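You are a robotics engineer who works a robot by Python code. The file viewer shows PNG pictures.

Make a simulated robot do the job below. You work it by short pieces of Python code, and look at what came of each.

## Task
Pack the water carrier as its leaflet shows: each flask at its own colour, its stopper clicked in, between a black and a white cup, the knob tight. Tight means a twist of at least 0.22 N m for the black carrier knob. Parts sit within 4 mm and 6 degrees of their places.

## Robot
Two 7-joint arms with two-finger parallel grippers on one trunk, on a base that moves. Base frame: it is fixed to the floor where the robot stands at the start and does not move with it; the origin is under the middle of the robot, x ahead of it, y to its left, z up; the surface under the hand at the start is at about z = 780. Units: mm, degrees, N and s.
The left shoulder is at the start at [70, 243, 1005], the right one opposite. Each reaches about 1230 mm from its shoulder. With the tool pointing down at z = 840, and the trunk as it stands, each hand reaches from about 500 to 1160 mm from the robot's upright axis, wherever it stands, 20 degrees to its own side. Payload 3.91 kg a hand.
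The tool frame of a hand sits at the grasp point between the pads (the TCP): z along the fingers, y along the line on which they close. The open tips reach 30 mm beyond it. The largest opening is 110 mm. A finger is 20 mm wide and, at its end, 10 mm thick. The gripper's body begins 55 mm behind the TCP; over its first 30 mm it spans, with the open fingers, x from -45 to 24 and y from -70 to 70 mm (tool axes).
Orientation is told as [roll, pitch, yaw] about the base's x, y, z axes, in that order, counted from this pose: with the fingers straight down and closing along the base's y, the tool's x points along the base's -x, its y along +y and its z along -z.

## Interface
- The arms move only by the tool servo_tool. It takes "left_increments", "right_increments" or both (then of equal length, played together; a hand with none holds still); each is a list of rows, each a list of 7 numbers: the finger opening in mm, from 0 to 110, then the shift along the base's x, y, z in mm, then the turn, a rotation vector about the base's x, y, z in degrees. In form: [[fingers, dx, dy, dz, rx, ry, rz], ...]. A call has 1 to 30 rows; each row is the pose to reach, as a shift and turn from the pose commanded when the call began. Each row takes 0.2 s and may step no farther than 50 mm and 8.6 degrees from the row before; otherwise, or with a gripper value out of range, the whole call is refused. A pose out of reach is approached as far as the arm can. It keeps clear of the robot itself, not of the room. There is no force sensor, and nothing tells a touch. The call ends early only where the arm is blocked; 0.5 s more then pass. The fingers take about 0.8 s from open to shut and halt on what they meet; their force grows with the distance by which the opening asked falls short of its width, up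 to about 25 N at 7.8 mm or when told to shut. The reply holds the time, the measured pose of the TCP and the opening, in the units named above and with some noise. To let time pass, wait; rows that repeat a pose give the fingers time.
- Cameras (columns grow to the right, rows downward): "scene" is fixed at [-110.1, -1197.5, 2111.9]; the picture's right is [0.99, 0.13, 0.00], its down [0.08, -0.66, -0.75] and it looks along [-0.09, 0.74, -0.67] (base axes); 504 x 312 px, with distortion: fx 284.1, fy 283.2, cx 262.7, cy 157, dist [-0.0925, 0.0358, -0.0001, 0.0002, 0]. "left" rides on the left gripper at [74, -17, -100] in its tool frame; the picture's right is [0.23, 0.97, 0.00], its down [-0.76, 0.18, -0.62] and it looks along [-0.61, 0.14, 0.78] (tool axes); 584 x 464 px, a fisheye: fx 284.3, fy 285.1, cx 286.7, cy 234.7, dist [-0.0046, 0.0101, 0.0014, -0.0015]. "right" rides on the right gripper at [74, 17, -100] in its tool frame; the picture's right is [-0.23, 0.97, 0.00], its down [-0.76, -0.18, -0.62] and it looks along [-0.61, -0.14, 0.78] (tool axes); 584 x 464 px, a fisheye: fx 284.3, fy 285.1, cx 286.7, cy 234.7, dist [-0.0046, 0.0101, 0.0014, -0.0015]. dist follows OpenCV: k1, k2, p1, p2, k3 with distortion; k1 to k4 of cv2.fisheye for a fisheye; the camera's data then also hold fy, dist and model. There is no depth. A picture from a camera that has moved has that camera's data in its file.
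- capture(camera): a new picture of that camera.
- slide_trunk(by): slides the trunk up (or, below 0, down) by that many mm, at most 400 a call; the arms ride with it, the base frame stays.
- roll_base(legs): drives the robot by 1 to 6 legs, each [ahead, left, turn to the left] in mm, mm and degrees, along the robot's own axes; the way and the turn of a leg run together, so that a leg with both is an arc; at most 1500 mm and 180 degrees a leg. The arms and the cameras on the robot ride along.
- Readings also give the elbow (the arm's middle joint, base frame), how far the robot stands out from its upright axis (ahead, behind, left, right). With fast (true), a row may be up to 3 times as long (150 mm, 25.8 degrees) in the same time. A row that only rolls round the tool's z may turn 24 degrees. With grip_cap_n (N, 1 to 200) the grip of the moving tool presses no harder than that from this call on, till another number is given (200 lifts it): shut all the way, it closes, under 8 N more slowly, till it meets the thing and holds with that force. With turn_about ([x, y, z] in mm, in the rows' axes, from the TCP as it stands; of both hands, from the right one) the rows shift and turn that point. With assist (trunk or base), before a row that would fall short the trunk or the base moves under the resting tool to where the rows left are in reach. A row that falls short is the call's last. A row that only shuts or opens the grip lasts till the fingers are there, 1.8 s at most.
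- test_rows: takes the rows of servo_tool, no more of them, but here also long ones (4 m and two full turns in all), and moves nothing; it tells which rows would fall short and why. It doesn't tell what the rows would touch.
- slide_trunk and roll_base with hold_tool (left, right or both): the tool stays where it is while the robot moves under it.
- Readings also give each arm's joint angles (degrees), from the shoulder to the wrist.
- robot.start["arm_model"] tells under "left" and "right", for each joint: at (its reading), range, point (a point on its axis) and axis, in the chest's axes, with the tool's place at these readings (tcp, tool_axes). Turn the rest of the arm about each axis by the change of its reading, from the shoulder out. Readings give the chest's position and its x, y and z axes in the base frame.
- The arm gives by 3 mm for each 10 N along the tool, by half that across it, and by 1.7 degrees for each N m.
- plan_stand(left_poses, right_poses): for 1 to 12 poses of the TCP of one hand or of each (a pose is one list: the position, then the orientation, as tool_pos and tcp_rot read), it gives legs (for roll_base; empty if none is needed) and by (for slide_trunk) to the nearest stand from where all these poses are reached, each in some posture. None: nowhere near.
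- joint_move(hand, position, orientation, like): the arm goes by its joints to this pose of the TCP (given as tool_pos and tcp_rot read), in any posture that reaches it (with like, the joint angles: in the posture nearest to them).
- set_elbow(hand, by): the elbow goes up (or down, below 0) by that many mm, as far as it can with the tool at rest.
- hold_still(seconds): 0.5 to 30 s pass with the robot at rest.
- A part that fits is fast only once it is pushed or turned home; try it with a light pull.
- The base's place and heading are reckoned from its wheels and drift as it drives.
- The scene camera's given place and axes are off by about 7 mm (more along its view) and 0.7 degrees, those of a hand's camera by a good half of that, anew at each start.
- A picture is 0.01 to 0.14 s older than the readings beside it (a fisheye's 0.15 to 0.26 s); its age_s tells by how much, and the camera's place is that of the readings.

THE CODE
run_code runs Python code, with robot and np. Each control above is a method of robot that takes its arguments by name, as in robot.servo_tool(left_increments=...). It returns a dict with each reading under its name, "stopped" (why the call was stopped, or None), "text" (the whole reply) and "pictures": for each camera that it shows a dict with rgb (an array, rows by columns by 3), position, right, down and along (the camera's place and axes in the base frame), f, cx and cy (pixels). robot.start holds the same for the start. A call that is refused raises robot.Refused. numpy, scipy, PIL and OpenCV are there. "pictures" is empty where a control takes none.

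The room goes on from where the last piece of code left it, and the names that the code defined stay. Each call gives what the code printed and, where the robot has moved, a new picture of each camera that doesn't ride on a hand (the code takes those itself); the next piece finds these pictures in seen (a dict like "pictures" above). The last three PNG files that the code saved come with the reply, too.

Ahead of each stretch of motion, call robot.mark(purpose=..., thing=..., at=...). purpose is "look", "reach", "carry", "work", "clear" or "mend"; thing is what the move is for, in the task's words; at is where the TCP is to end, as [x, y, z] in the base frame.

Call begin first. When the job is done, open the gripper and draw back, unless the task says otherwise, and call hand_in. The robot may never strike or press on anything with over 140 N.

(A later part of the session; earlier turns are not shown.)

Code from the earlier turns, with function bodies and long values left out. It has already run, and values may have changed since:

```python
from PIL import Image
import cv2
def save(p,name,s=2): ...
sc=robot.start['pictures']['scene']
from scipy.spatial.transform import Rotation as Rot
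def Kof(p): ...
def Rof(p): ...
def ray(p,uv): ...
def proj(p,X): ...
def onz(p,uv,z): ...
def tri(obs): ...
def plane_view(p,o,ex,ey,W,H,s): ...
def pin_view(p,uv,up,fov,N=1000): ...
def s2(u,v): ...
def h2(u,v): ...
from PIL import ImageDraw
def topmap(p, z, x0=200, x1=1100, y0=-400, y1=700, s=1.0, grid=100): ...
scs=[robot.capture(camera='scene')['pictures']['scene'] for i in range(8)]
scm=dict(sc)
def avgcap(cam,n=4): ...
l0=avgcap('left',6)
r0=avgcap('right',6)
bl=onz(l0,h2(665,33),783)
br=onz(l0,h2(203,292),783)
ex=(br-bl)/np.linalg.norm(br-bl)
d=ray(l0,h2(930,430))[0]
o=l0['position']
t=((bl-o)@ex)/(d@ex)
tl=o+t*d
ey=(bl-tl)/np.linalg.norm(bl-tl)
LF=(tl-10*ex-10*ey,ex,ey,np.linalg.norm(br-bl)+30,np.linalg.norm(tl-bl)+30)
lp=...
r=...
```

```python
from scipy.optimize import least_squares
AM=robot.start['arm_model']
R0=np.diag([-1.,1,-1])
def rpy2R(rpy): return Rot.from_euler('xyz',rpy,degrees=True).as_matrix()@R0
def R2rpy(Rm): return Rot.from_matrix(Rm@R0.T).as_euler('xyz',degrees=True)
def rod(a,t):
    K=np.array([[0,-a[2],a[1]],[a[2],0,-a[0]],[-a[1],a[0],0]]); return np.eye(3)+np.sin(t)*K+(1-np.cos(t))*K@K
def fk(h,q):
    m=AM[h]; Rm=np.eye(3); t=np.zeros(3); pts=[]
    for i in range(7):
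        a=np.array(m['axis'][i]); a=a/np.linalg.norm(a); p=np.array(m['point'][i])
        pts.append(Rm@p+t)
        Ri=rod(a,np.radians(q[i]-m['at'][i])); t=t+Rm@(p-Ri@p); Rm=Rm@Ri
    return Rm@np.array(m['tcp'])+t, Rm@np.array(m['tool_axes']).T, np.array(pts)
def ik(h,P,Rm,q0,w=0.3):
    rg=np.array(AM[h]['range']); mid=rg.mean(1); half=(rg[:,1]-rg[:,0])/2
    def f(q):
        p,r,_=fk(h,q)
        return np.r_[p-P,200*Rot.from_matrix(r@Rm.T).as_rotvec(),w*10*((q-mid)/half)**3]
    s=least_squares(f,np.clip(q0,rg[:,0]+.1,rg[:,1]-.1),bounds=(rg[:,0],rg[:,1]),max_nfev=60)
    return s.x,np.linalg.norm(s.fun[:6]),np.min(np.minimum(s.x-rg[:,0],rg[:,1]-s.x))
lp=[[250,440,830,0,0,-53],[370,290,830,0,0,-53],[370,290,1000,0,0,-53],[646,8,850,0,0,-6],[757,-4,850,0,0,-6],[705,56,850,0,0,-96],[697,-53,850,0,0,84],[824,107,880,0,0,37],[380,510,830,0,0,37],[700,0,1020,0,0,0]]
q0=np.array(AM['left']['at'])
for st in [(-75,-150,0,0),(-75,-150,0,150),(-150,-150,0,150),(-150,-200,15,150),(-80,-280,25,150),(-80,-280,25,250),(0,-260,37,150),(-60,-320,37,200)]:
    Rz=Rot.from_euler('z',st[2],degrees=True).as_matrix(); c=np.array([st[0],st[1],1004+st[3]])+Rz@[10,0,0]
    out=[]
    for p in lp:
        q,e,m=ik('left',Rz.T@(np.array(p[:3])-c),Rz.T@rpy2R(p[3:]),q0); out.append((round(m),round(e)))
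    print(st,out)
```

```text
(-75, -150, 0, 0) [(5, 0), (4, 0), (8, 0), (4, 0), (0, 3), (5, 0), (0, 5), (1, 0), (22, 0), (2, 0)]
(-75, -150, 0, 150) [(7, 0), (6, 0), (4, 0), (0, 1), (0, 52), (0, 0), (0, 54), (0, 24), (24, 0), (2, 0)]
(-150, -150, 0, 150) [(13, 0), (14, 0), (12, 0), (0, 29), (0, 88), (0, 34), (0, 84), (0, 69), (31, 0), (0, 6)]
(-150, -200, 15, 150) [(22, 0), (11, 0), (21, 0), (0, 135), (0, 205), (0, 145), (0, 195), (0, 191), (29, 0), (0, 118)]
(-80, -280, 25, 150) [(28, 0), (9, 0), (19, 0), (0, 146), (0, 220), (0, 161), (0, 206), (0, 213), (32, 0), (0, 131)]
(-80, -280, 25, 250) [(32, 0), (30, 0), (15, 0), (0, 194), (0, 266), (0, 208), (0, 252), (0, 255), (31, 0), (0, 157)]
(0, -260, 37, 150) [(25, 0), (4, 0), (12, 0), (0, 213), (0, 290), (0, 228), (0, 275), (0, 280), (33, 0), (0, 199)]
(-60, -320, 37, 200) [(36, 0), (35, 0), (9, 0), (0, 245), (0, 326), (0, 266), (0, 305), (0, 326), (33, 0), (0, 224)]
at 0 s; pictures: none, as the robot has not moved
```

```python
q1=np.array([96,40,66,94,82,-100,60.])
print(fk('left',q1)[0],R2rpy(fk('left',q1)[1]))
for st in [(-75,-150,0,0),(-75,-150,0,150),(-150,-100,0,150),(-150,-150,0,250),(-150,-200,0,200),(-150,-200,15,150),(-80,-280,25,250),(-60,-320,37,200)]:
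    Rz=Rot.from_euler('z',st[2],degrees=True).as_matrix(); c=np.array([st[0],st[1],1004+st[3]])+Rz@[10,0,0]
    out=[]
    for p in lp:
        q,e,m=ik('left',Rz.T@(np.array(p[:3])-c),Rz.T@rpy2R(p[3:]),q1); out.append((round(m),round(e)))
        if st==(-150,-200,0,200): print('   ',p,q.round(),(Rz@fk('left',q)[2][3]+c).round())
    print(st,out)
```

```text
[207.29993573 901.60476482 398.50639562] [-153.38272779  -13.24670124   73.18611582]
(-75, -150, 0, 0) [(3, 0), (4, 0), (8, 0), (30, 0), (29, 0), (29, 0), (24, 0), (26, 0), (8, 0), (23, 0)]
(-75, -150, 0, 150) [(7, 0), (6, 0), (4, 0), (34, 0), (33, 0), (33, 0), (23, 0), (32, 0), (19, 0), (29, 0)]
(-150, -100, 0, 150) [(9, 0), (12, 0), (10, 0), (34, 0), (26, 0), (32, 0), (28, 0), (25, 0), (27, 0), (29, 0)]
(-150, -150, 0, 250) [(17, 0), (19, 0), (12, 0), (26, 0), (14, 0), (21, 0), (21, 0), (24, 0), (35, 0), (31, 0)]
    [250, 440, 830, 0, 0, -53] [-43.  57.  38. 125.  65. -96. -42.] [-245.  505.  986.]
    [370, 290, 830, 0, 0, -53] [ 18.  84. -39. 125.  74. -77. -13.] [ -24.  574. 1140.]
    [370, 290, 1000, 0, 0, -53] [ 44.  90. -47. 129.  89. -88. -13.] [ -38.  580. 1204.]
    [646, 8, 850, 0, 0, -6] [ 78.  44. -92.  97.  80. -81.  48.] [ 329.  387. 1122.]
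    [757, -4, 850, 0, 0, -6] [ 65.  32. -67.  79.  68. -94.  35.] [ 359.  299. 1019.]
    [705, 56, 850, 0, 0, -96] [ 67.  42. -74.  88.  73. -90. -52.] [ 319.  375. 1052.]
    [697, -53, 850, 0, 0, 84] [ 67.  34. -75.  88.  72. -91. 135.] [ 358.  315. 1039.]
    [824, 107, 880, 0, 0, 37] [ 76.  35. -81.  66.  80. -87.  67.] [ 373.  322. 1106.]
    [380, 510, 830, 0, 0, 37] [-30.  74.  21. 106.  74. -85.  47.] [-115.  564. 1075.]
    [700, 0, 1020, 0, 0, 0] [ 95.  40. -98.  92.  94. -86.  51.] [ 356.  362. 1245.]
(-150, -200, 0, 200) [(19, 0), (19, 0), (15, 0), (34, 0), (21, 0), (25, 0), (24, 0), (28, 0), (30, 0), (29, 0)]
(-150, -200, 15, 150) [(22, 0), (24, 0), (22, 0), (34, 0), (32, 0), (33, 0), (33, 0), (26, 0), (28, 0), (29, 0)]
(-80, -280, 25, 250) [(32, 0), (30, 0), (24, 0), (30, 0), (34, 0), (33, 0), (34, 0), (27, 0), (30, 0), (32, 0)]
(-60, -320, 37, 200) [(26, 0), (32, 0), (30, 0), (34, 0), (22, 0), (31, 0), (26, 0), (17, 0), (24, 0), (29, 0)]
at 0 s; pictures: none, as the robot has not moved
```

```python
robot.mark(purpose='reach',thing='black cup',at=[181,425,1286])
r=robot.slide_trunk(by=200); print(r['stopped'])
# arc leg: chord is rotated by half of the turn
th=np.radians(22); ch=np.array([-100,-260.]); a=th/2
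leg=np.array([[np.cos(a),np.sin(a)],[-np.sin(a),np.cos(a)]])@ch*(a/np.sin(a)); print(leg)
r=robot.roll_base(legs=[[float(leg[0]),float(leg[1]),22]]); print(r['text'])
l1=avgcap('left',4); r1=avgcap('right',4)
save(l1,'l.png'); save(r1,'r.png')
```

```text
None
[-148.68476334 -237.59907975]
clock: 5.7
left_tool_pos: [179.4, 422.6, 1284.9]
left_tcp_rot: [-0.1, 0.1, 21.7]
left_gripper_width: 110.2
left_joint angles: [9.7, 106.1, 13.2, 119.5, 115.5, -101.1, 32.5]
left_elbow: [-310.0, 473.0, 1367.8]
right_tool_pos: [580.1, 27.5, 1301.1]
right_tcp_rot: [-0.1, 0.1, 22.0]
right_gripper_width: 110.0
right_joint angles: [96.5, 22.2, -66.4, 94.1, -81.6, 115.3, -105.0]
right_elbow: [589.4, -427.9, 1279.2]
trunk travel left (down, up): [-650.0, 290.0]
robot x, y, heading: [-103.1, -262.4, 22.2]
stands out: [797.0, 270.0, 858.0, 503.0]
chest position: [-93.9, -255.3, 1204.4]
chest axes: [[0.9273, 0.3742, -0.0077], [-0.3743, 0.9273, -0.0033], [0.0059, 0.0059, 1.0]]
at 6 s; pictures: scene, l.png, r.png
```

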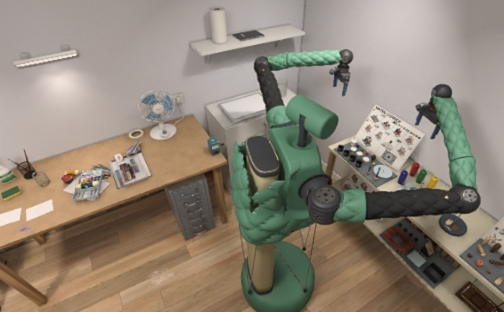

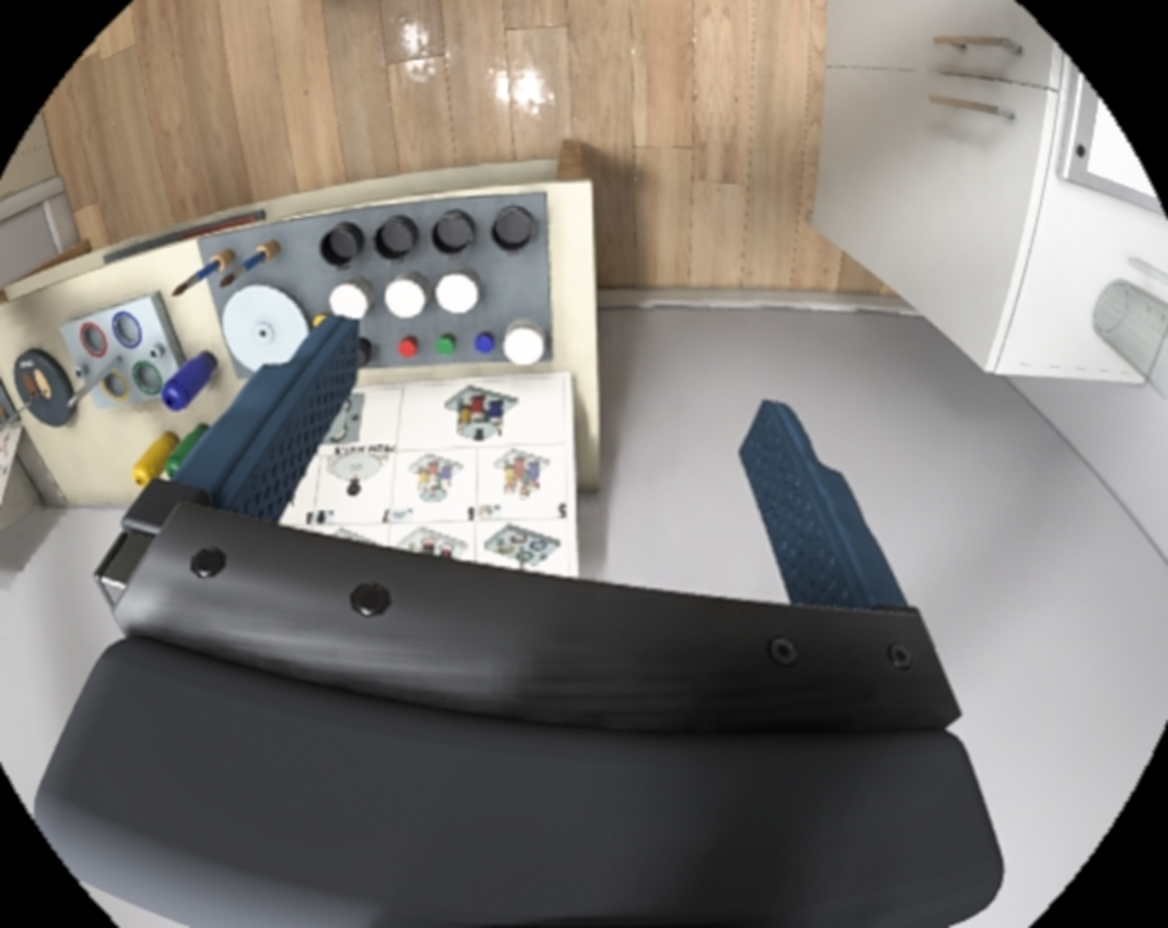

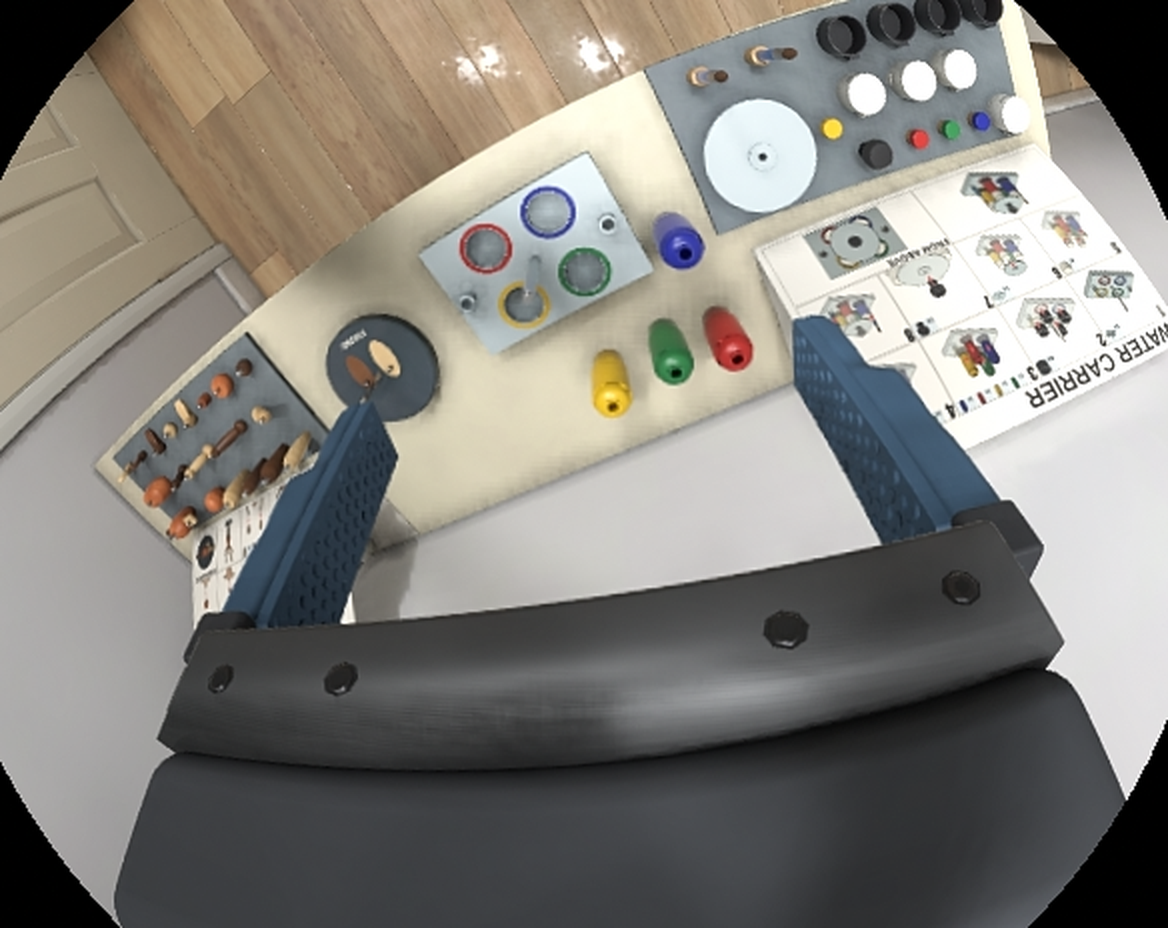

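```python
YW=37.4
N=np.array([np.cos(np.radians(YW)),np.sin(np.radians(YW)),0]); Lf=np.array([-N[1],N[0],0]); Z=np.array([0,0,1.])
def W(n,l,z): return n*N+l*Lf+z*Z
def T(X): X=np.array(X); return np.stack([X@N,X@Lf,X@Z],-1)
def tmap(p,z,n0,n1,l0_,l1_,s=2.0,grid=50):
    im=Image.fromarray(plane_view(p,W(n1,l1_,z),-Lf,-N,l1_-l0_,n1-n0,s)); d=ImageDraw.Draw(im)
    if grid:
      for x in range(int(np.ceil(n0/grid))*grid,int(n1)+1,grid):
        d.text((2,(n1-x)*s-5),str(x),fill=(255,0,0))
        for y in range(int(np.ceil(l0_/grid))*grid,int(l1_)+1,grid):
            a,b=(l1_-y)*s,(n1-x)*s; d.line([(a-4,b),(a+4,b)],fill=(255,0,255)); d.line([(a,b-4),(a,b+4)],fill=(255,0,255))
      for y in range(int(np.ceil(l0_/grid))*grid,int(l1_)+1,grid): d.text(((l1_-y)*s-8,2),str(y),fill=(255,0,0))
    return im
tmap(r1,783,400,800,-600,280,1.7).save('a.png'); tmap(l1,783,400,800,-600,280,1.7).save('b.png')
Image.fromarray(plane_view(r1,*LF,3)).save('c.png')
for nm,a,b in [('red st',(919,139),(408,347)),('green st',(951,129),(446,345)),('blue st',(981,120),(485,342)),('disc',(762,156),(263,333)),('w1',(865,94),(347,301)),('w2',(917,80),(404,298)),('w3',(960,70),(457,293)),('w4',(1013,115),(523,346)),('blue ring',(548,212),(126,329)),('red ring',(486,248),(92,339)),('green ring',(585,271),(147,378)),('blue fl',(684,253),(171,400)),('brush1',(722,76),(173,294)),('brush2',(793,52),(222,284)),('mat c',(644,69),(198,238)),('leaf bl',(1035,144),(570,373))]:
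    X,e=tri([(r1,h2(*a)),(l1,h2(*b))]); print(nm,T(X).round(1),e)
```

```text
red st [596.9  27.1 810.2] [array([-0.7, -1. ]), array([0.3, 1.1])]
green st [597.5  72.8 811.1] [array([-0.6, -1. ]), array([0.2, 1.1])]
blue st [597.6 118.2 811.4] [array([-0.8, -1.2]), array([0.3, 1.4])]
disc [ 555.7 -157.4  810.2] [array([-0.2, -0.2]), array([0.1, 0.2])]
w1 [527.  -28.2 824.5] [array([-0.7, -1. ]), array([0.3, 1.1])]
w2 [530.3  38.6 824.9] [array([-0.5, -0.8]), array([0.2, 0.9])]
w3 [531.7  97.7 824.9] [array([-0.9, -1.4]), array([0.4, 1.6])]
w4 [600.5 161.7 820.7] [array([-0.7, -1.2]), array([0.3, 1.4])]
blue ring [ 515.1 -384.5  809. ] [array([0.1, 0.1]), array([-0.1, -0.1])]
red ring [ 516.9 -461.3  810.7] [array([0.2, 0.3]), array([-0.1, -0.2])]
green ring [ 592.9 -382.1  808.4] [array([0.3, 0.4]), array([-0.1, -0.4])]
blue fl [ 595.3 -279.6  881.4] [array([-0.1, -0.2]), array([0.1, 0.2])]
brush1 [ 454.1 -185.   914.3] [array([0., 0.]), array([-0., -0.])]
brush2 [ 455.7 -118.8  914. ] [array([-0.2, -0.3]), array([0.1, 0.3])]
mat c [ 425.3 -227.   790.2] [array([-0.2, -0.3]), array([0.1, 0.3])]
leaf bl [653.3 211.1 792.8] [array([-0.8, -1.4]), array([0.3, 1.6])]
at 6 s; pictures: a.png, b.png, c.png
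```

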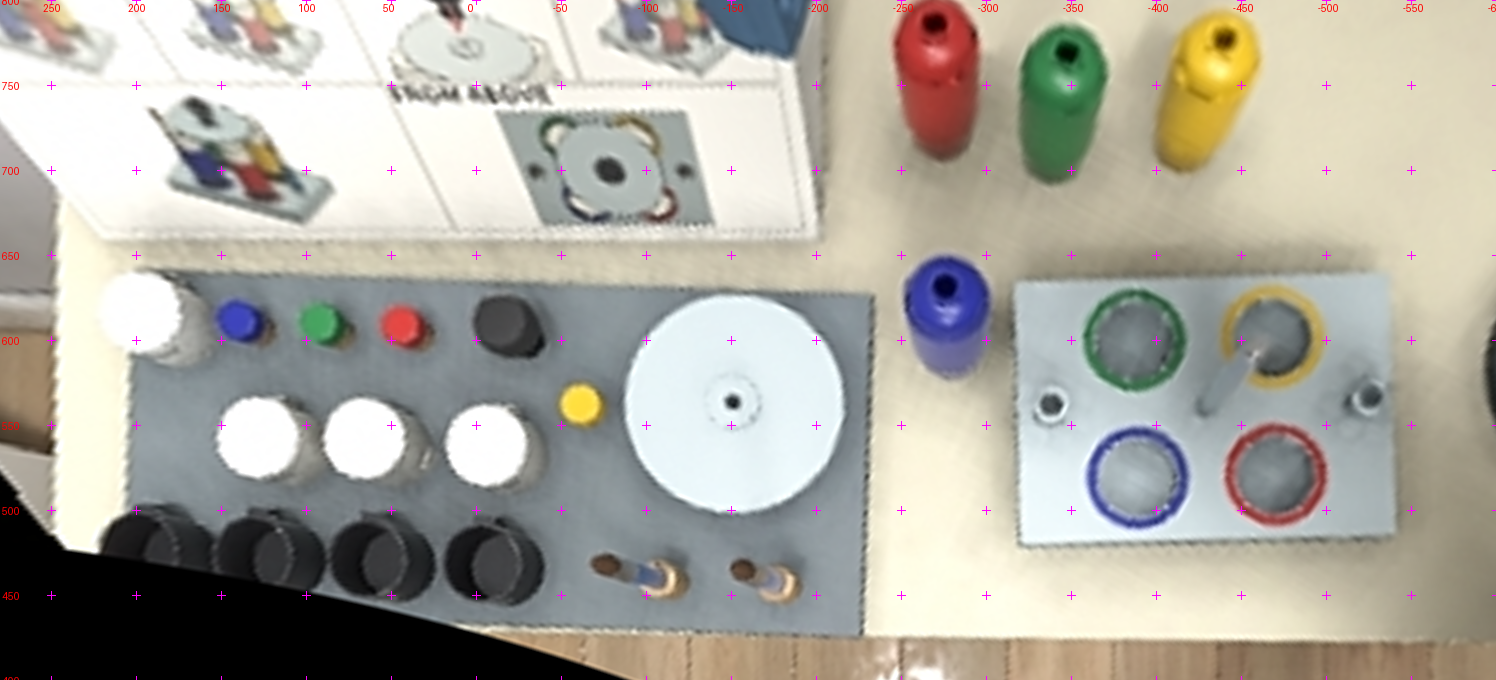

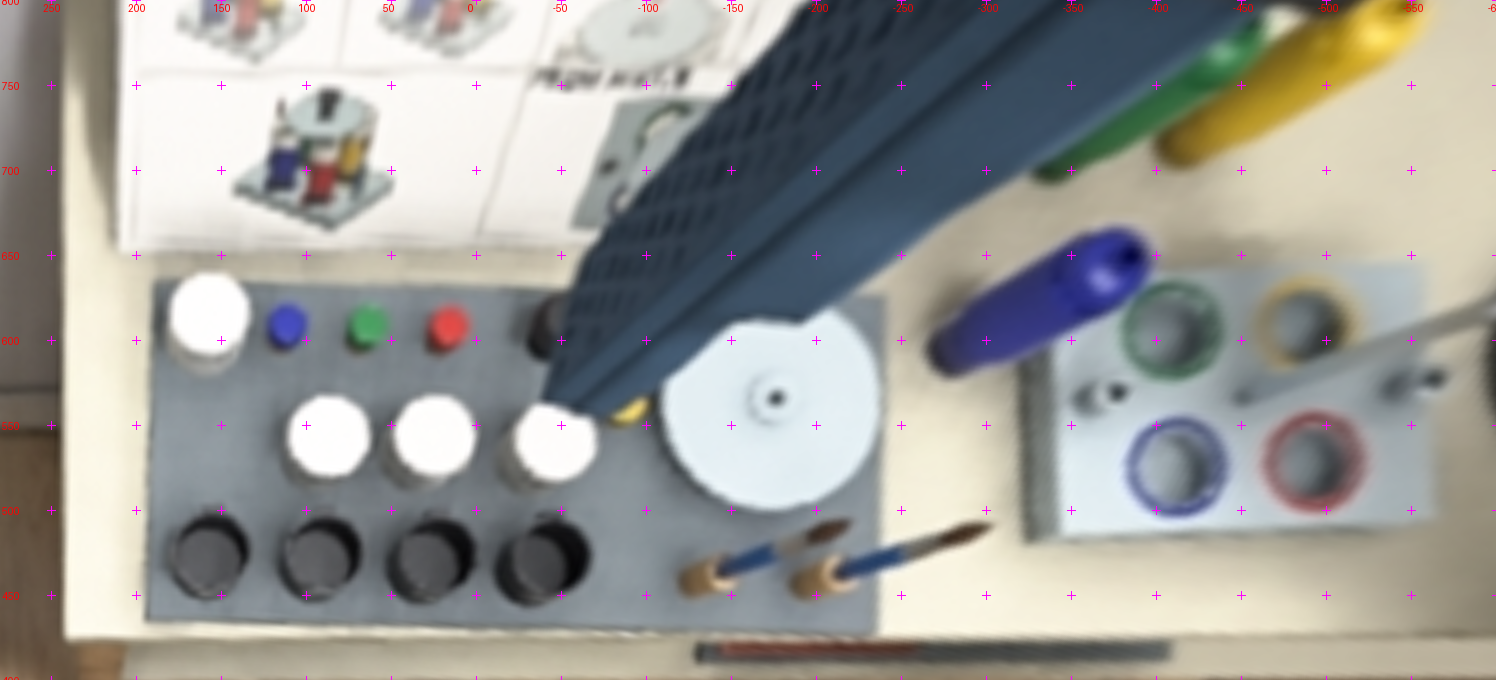

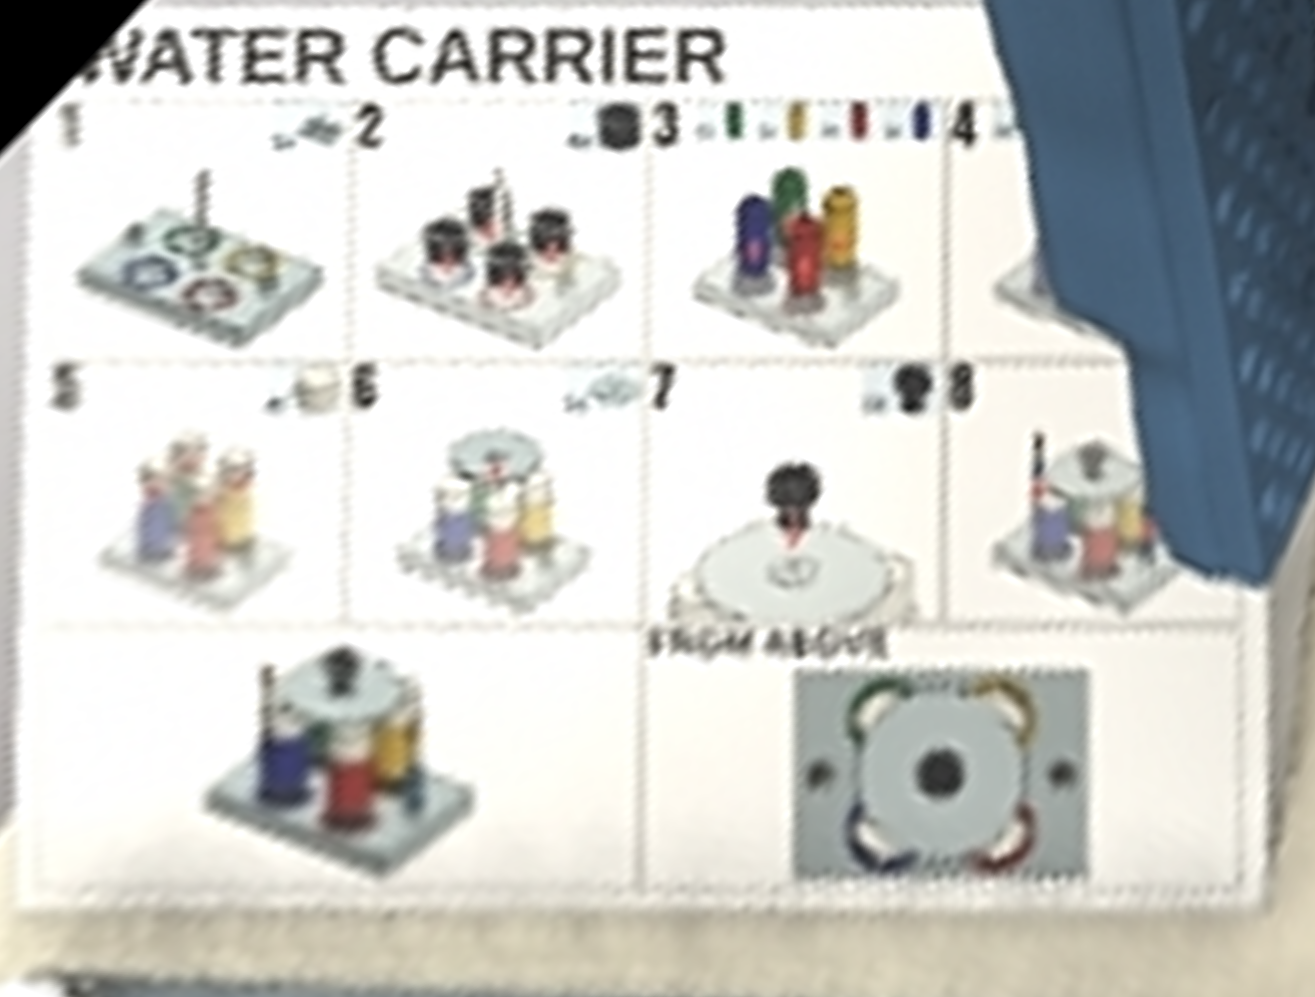

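```python
from scipy.spatial.transform import Slerp
def ori(yaw,pitch=0,roll=0):
    # yaw in table frame (0: camera on the near side); pitch>0 tips the fingers away from the camera side
    return Rot.from_euler('z',yaw+YW,degrees=True).as_matrix()@Rot.from_euler('y',-pitch,degrees=True).as_matrix()@Rot.from_euler('x',roll,degrees=True).as_matrix()@R0
last=r
cmd={h:[np.array(r[h+'_tool_pos'],float),rpy2R(r[h+'_tcp_rot']),110.] for h in('left','right')}
def mkpath(h,wps,sm=2.0,start=None):
    # wps: (P,R,grip,v) ; v mm per row
    P,Rm,g=start or cmd[h]; ts=[0];Ps=[P];Rs=[Rm];gs=[g]
    for w in wps:
        p=Ps[-1] if w[0] is None else np.array(w[0],float); rr=Rs[-1] if w[1] is None else w[1]; gg=gs[-1] if w[2] is None else w[2]; v=w[3] if len(w)>3 else 46
        dt=max(np.linalg.norm(p-Ps[-1])/v,np.degrees(Rot.from_matrix(rr@Rs[-1].T).magnitude())/8.2,0.02)
        ts.append(ts[-1]+dt);Ps.append(p);Rs.append(rr);gs.append(gg)
    ts=np.array(ts);Ps=np.array(Ps); sl=Slerp(ts,Rot.from_matrix(np.array(Rs)))
    n=max(1,int(np.ceil(ts[-1]+sm-0.3))); out=[]
    for i in range(1,n+1):
        tt=np.clip((ts[-1]+sm)*i/n-np.linspace(0,sm,21),0,ts[-1])
        if i==n: tt=np.array([ts[-1]]*2)
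        out.append([np.array([np.interp(tt,ts,Ps[:,k]).mean() for k in range(3)]),sl(tt).mean().as_matrix(),float(np.interp(tt,ts,gs).mean())])
    return out
def torows(h,poses,base=None):
    P,Rm,_=base or cmd[h]
    return [[float(np.clip(g,0,110))]+list(map(float,p-P))+list(map(float,Rot.from_matrix(rr@Rm.T).as_rotvec(degrees=True))) for p,rr,g in poses]
def meas(h,r=None):
    r=r or last; return np.array(r[h+'_tool_pos'],float),rpy2R(r[h+'_tcp_rot']),r[h+'_gripper_width']
def report(h):
    p,rr,g=meas(h)
    print(h,'T',T(p).round(1),'err',T(p-cmd[h][0]).round(1),'rot err',T(Rot.from_matrix(rr@cmd[h][1].T).as_rotvec(degrees=True)).round(2),'grip',g,'q',np.round(last[h+'_joint angles']).astype(int).tolist(),'elbow',T(last[h+'_elbow']).round(),'t',last['clock'])
def play(paths,quiet=False,**kw):
    global last
    n=max(len(p) for p in paths.values())
    paths={h:p+[p[-1]]*(n-len(p)) for h,p in paths.items()}
    for i in range(0,n,30):
        args={h+'_increments':torows(h,p[i:i+30]) for h,p in paths.items()}
        last=robot.servo_tool(**args,**kw)
        if last['stopped']:
            print('STOPPED',last['text']); raise RuntimeError('stopped')
        for h,p in paths.items(): cmd[h]=list(p[i:i+30][-1])
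    if not quiet:
        for h in paths: report(h)
    return last
def go(h,wps,sm=2.0,**kw): return play({h:mkpath(h,wps,sm)},**kw)
def test(h,wps):
    ps=mkpath(h,wps); k=int(np.ceil(len(ps)/30)); ps=ps[::-1][::k][::-1]
    print(robot.test_rows(**{h+'_increments':torows(h,ps)})['text'])
def mark(purpose,thing,P): robot.mark(purpose=purpose,thing=thing,at=[float(x) for x in P])
def chest(r=None):
    r=r or last; return np.array(r['chest position']),np.array(r['chest axes']).T
PR=W(555-250*np.cos(np.radians(65)),-423-250*np.sin(np.radians(65)),915); RR=ori(65,56)
test('right',[(W(470,-480,1080),ori(25,20),None),(PR,RR,None)])
PL=W(597,-40,1019); RL=ori(-10,39)
c,A=chest()
q,e,m=ik('left',A.T@(PL-c),A.T@RL,[70,60,-70,100,80,-80,30]); print(q.round(),e,m)
qa=np.array(last['left_joint angles'])
for s in np.linspace(0,1,8):
    p,rr,pts=fk('left',qa+(q-qa)*s); print(T(A@p+c).round(),T(A@pts[3]+c).round())
test('left',[(PL,RL,None),(W(470,-25,900),ori(0),None),(W(470,-25,820),ori(0),None),(W(470,-25,1000),ori(0),None),(W(594,-461,1000),ori(-45),None),(W(594,-461,840),ori(-45),None)])
q,e,m=ik('right',A.T@(PR-c),A.T@RR,last['right_joint angles']); print(q.round(),e,m,T(A@fk('right',q)[2][3]+c))
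```

```text
right hand would fall short: row 10, 11, 12, 13, 14, 15 (row 10: joint 7 at its end (1 is at the shoulder); short by 34.0 mm and 9.0 degrees; another posture of the arm reaches the last pose; with assist the robot looks for a place from which the rows are in reach)
[ 77.  63. -79. 119.  50. -74.  65.] 0.011612927973347486 25.04608657647678
[ 391.  225. 1291.] [  40.  564. 1367.]
[ 423.  255. 1232.] [  40.  580. 1305.]
[ 458.  258. 1170.] [  56.  584. 1246.]
[ 494.  233. 1114.] [  87.  574. 1194.]
[ 529.  184. 1069.] [ 129.  554. 1156.]
[ 560.  118. 1038.] [ 180.  523. 1134.]
[ 583.   40. 1022.] [ 233.  485. 1131.]
[ 597.  -40. 1019.] [ 283.  441. 1148.]
left hand would fall short: row 14, 15, 16, 17, 18 (row 14: joint 1, 2 at its end (1 is at the shoulder); short by 75.0 mm and 8.0 degrees; another posture of the arm reaches the last pose; with assist the robot looks for a place from which the rows are in reach)
[ 112.   50. -147.   95. -164.  -38. -120.] 20.021555787092357 5.968558980384842e-13 [  -5.74588154 -878.24489505 1314.64215219]
at 6 s; pictures: scene
```

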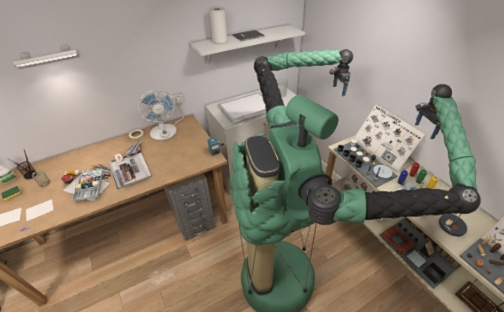

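```python
for hd,pt,z in [(65,-85,900),(60,-85,900),(25,-85,900)]:
    PR=W(555-250*np.cos(np.radians(hd)),-423-250*np.sin(np.radians(hd)),z); RR=ori(hd-180,pt)
    q,e,m=ik('right',A.T@(PR-c),A.T@RR,[70,30,-60,100,-60,50,-20]); print(q.round(),round(e,1),round(m),T(A@fk('right',q)[2][3]+c).round(),T(PR).round())
    test('right',[(PR,RR,None)])
    for p,rr,g in mkpath('right',[(PR,RR,None)])[::4]: print('  ',T(p).round(),T(p+rr@[74,17,-100]).round(),T(rr[:,2]).round(2))
```

```text
[ 34.  51. -39.  89. -38.  58. -86.] 0.0 55 [-130. -852.  926.] [ 449. -650.  900.]
every row is in reach
   [ 477. -336. 1294.] [ 413. -301. 1396.] [-0.01  0.03 -1.  ]
   [ 470. -416. 1194.] [ 433. -405. 1314.] [-0.11  0.41 -0.91]
   [ 463. -501. 1087.] [ 445. -529. 1208.] [-0.03  0.76 -0.65]
   [ 455. -586.  980.] [ 440. -654. 1084.] [ 0.19  0.93 -0.32]
   [ 449. -650.  900.] [ 425. -741.  982.] [ 0.42  0.9  -0.09]
[ 27.  51. -32.  95. -43.  52. -81.] 0.0 49 [-163. -844.  904.] [ 430. -640.  900.]
every row is in reach
   [ 477. -335. 1295.] [ 412. -300. 1396.] [-0.01  0.02 -1.  ]
   [ 466. -407. 1201.] [ 426. -395. 1320.] [-0.08  0.39 -0.92]
   [ 454. -485. 1101.] [ 431. -508. 1222.] [-0.01  0.73 -0.69]
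   [ 442. -563. 1000.] [ 422. -624. 1108.] [ 0.21  0.9  -0.38]
   [ 431. -635.  906.] [ 400. -722.  991.] [ 0.48  0.87 -0.1 ]
[ 31.  68. -61. 127. -45. -16. -75.] 0.0 17 [-233. -907. 1014.] [ 328. -529.  900.]
every row is in reach
   [ 476. -333. 1296.] [ 410. -298. 1397.] [-0.    0.02 -1.  ]
   [ 446. -372. 1217.] [ 394. -354. 1330.] [ 0.04  0.37 -0.93]
   [ 415. -414. 1132.] [ 369. -421. 1249.] [ 0.22  0.65 -0.73]
   [ 383. -456. 1048.] [ 333. -488. 1158.] [ 0.48  0.74 -0.47]
   [ 352. -498.  963.] [ 288. -548. 1059.] [ 0.75  0.62 -0.22]
   [ 328. -529.  900.] [ 251. -583.  982.] [ 0.9   0.42 -0.09]
at 6 s; pictures: scene
```

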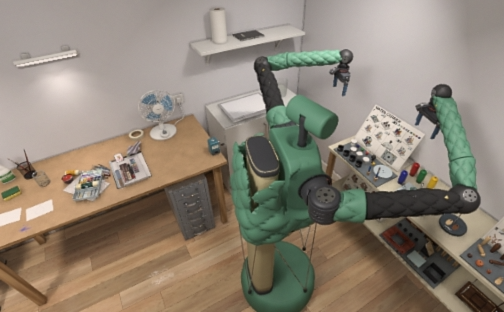

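```python
PR=W(449,-650,900); RR=ori(65-180,-85)
mark('reach','water carrier (wait beside it to steady it)',PR)
go('right',[(PR,RR,None)])
mark('look','leaflet',PL)
q,e,m=ik('left',A.T@(PL-c),A.T@RL,[70,60,-70,100,80,-80,30])
last=robot.joint_move(hand='left',position=[float(x) for x in PL],orientation=[float(x) for x in R2rpy(RL)],like=[float(x) for x in q])
print(last['stopped']); cmd['left']=[PL,RL,110.]; report('left')
l2=avgcap('left',6); r2=avgcap('right',6)
save(l2,'l.png'); save(r2,'r.png')
Image.fromarray(plane_view(l2,*LF,3.5)).save('c.png')
```

```text
right T [ 446.5 -650.3  902.5] err [-2.5 -0.3  2.5] rot err [ 0.11  0.   -0.  ] grip 110.0 q [44, 58, -56, 91, -24, 53, -95] elbow [-133. -886.  991.] t 10.1
None
left T [ 596.5  -39.1 1018.4] err [-0.5  0.9 -0.6] rot err [ 0.26  0.16 -0.01] grip 110.2 q [74, 63, -74, 120, 49, -76, 64] elbow [ 276.  443. 1136.] t 15.9
at 16 s; pictures: scene, l.png, r.png, c.png
```

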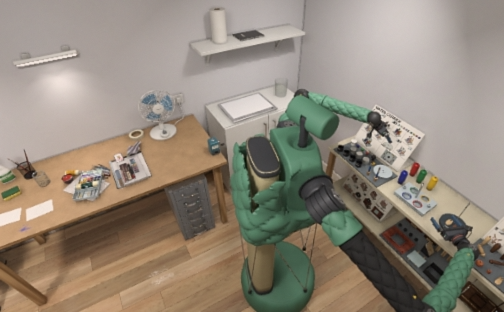

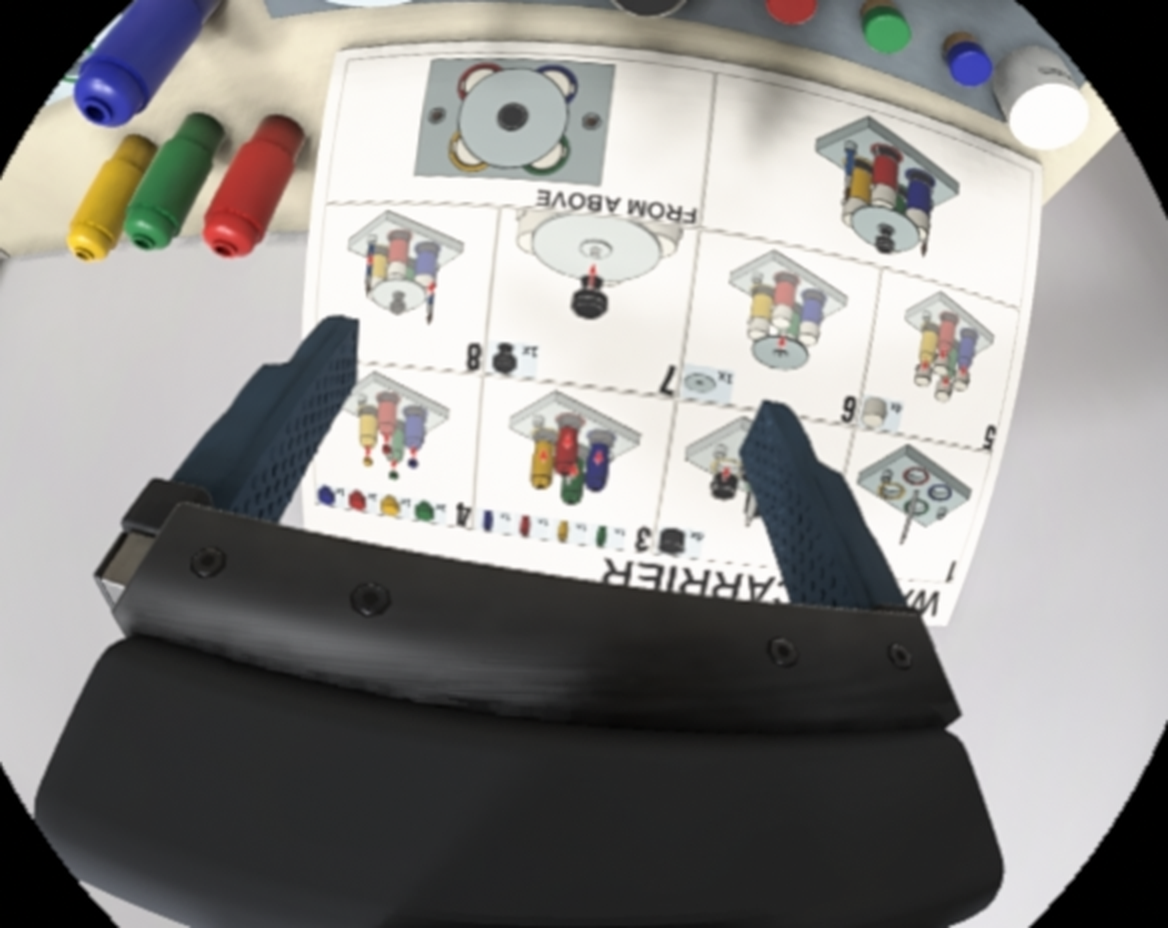

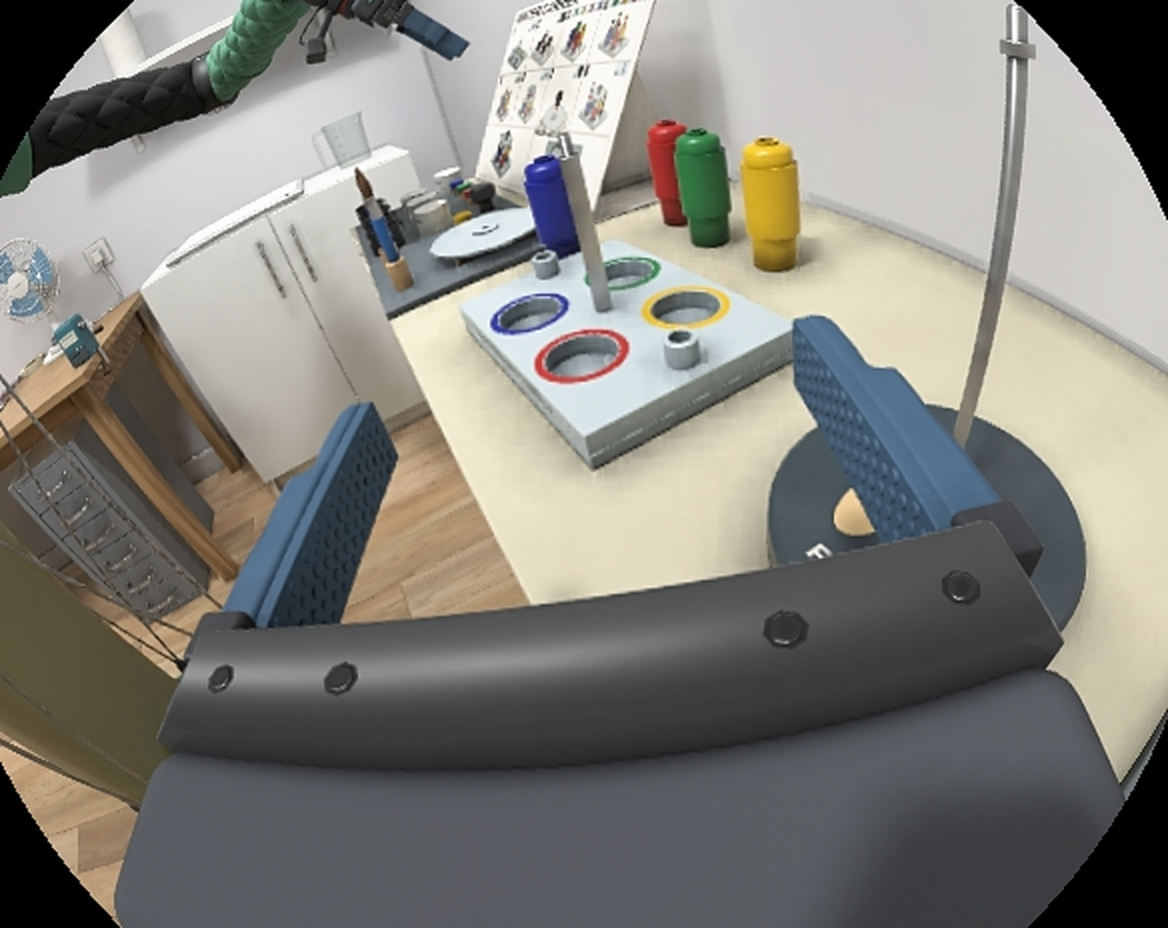

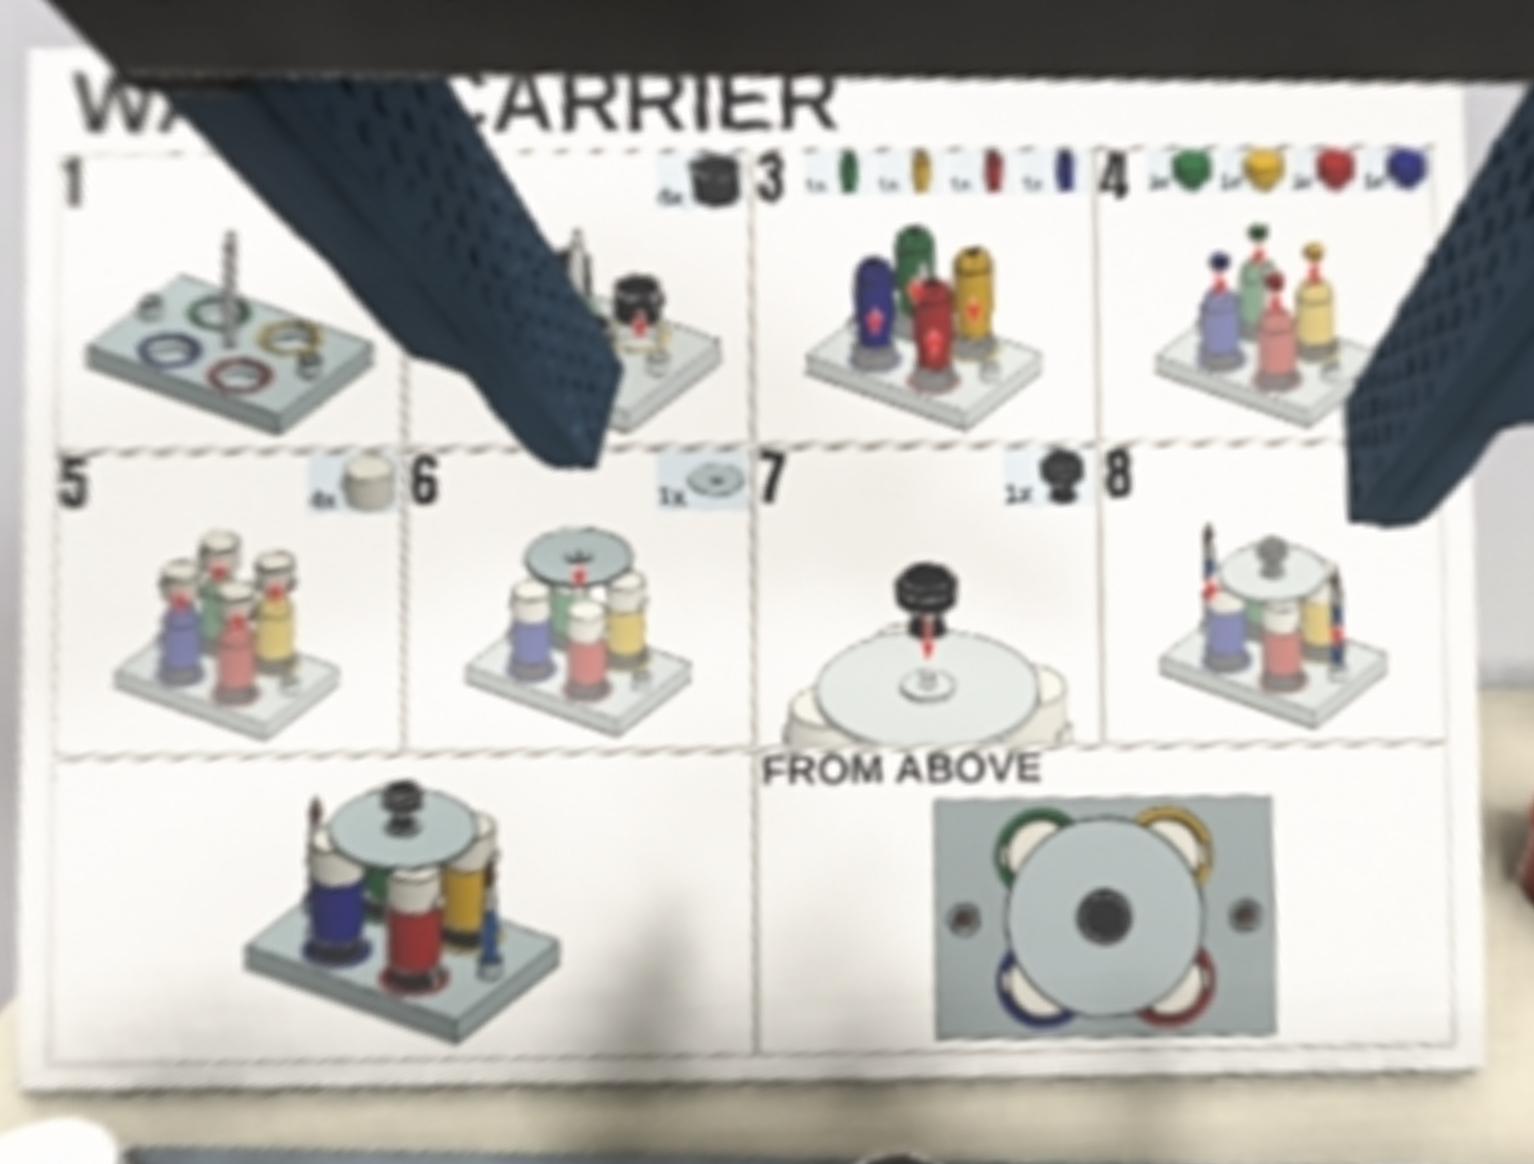

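```python
l2=avgcap('left',16)
def sharp(p,s=1.0,a=1.2,gam=1.0):
    q=dict(p); f=p['rgb'].astype(np.float32); f=np.clip(f+a*(f-cv2.GaussianBlur(f,(0,0),s)),0,255); q['rgb']=(255*(f/255)**gam).astype(np.uint8); return q
def lfcrop(p,x0,y0,x1,y1,s):
    return plane_view(p,LF[0]+LF[1]*x0/3.5+LF[2]*y0/3.5,LF[1],LF[2],(x1-x0)/3.5,(y1-y0)/3.5,s)
s_=sharp(l2,1.0,1.3,1.5)
Image.fromarray(lfcrop(s_,900,770,1310,1060,12)).save('a.png')
Image.fromarray(np.hstack([lfcrop(sharp(l2,1,1.3,1.0),230,760,570,1060,9),lfcrop(s_,760,510,1100,810,9)])).save('b.png')
s0=sharp(l0,1,1.3,0.8)
Image.fromarray(np.hstack([lfcrop(s0,410,130,750,430,9),lfcrop(sharp(l2,1,1.3,2),420,470,760,770,9)])).save('c.png')
```

```text
at 16 s; pictures: a.png, b.png, c.png
```

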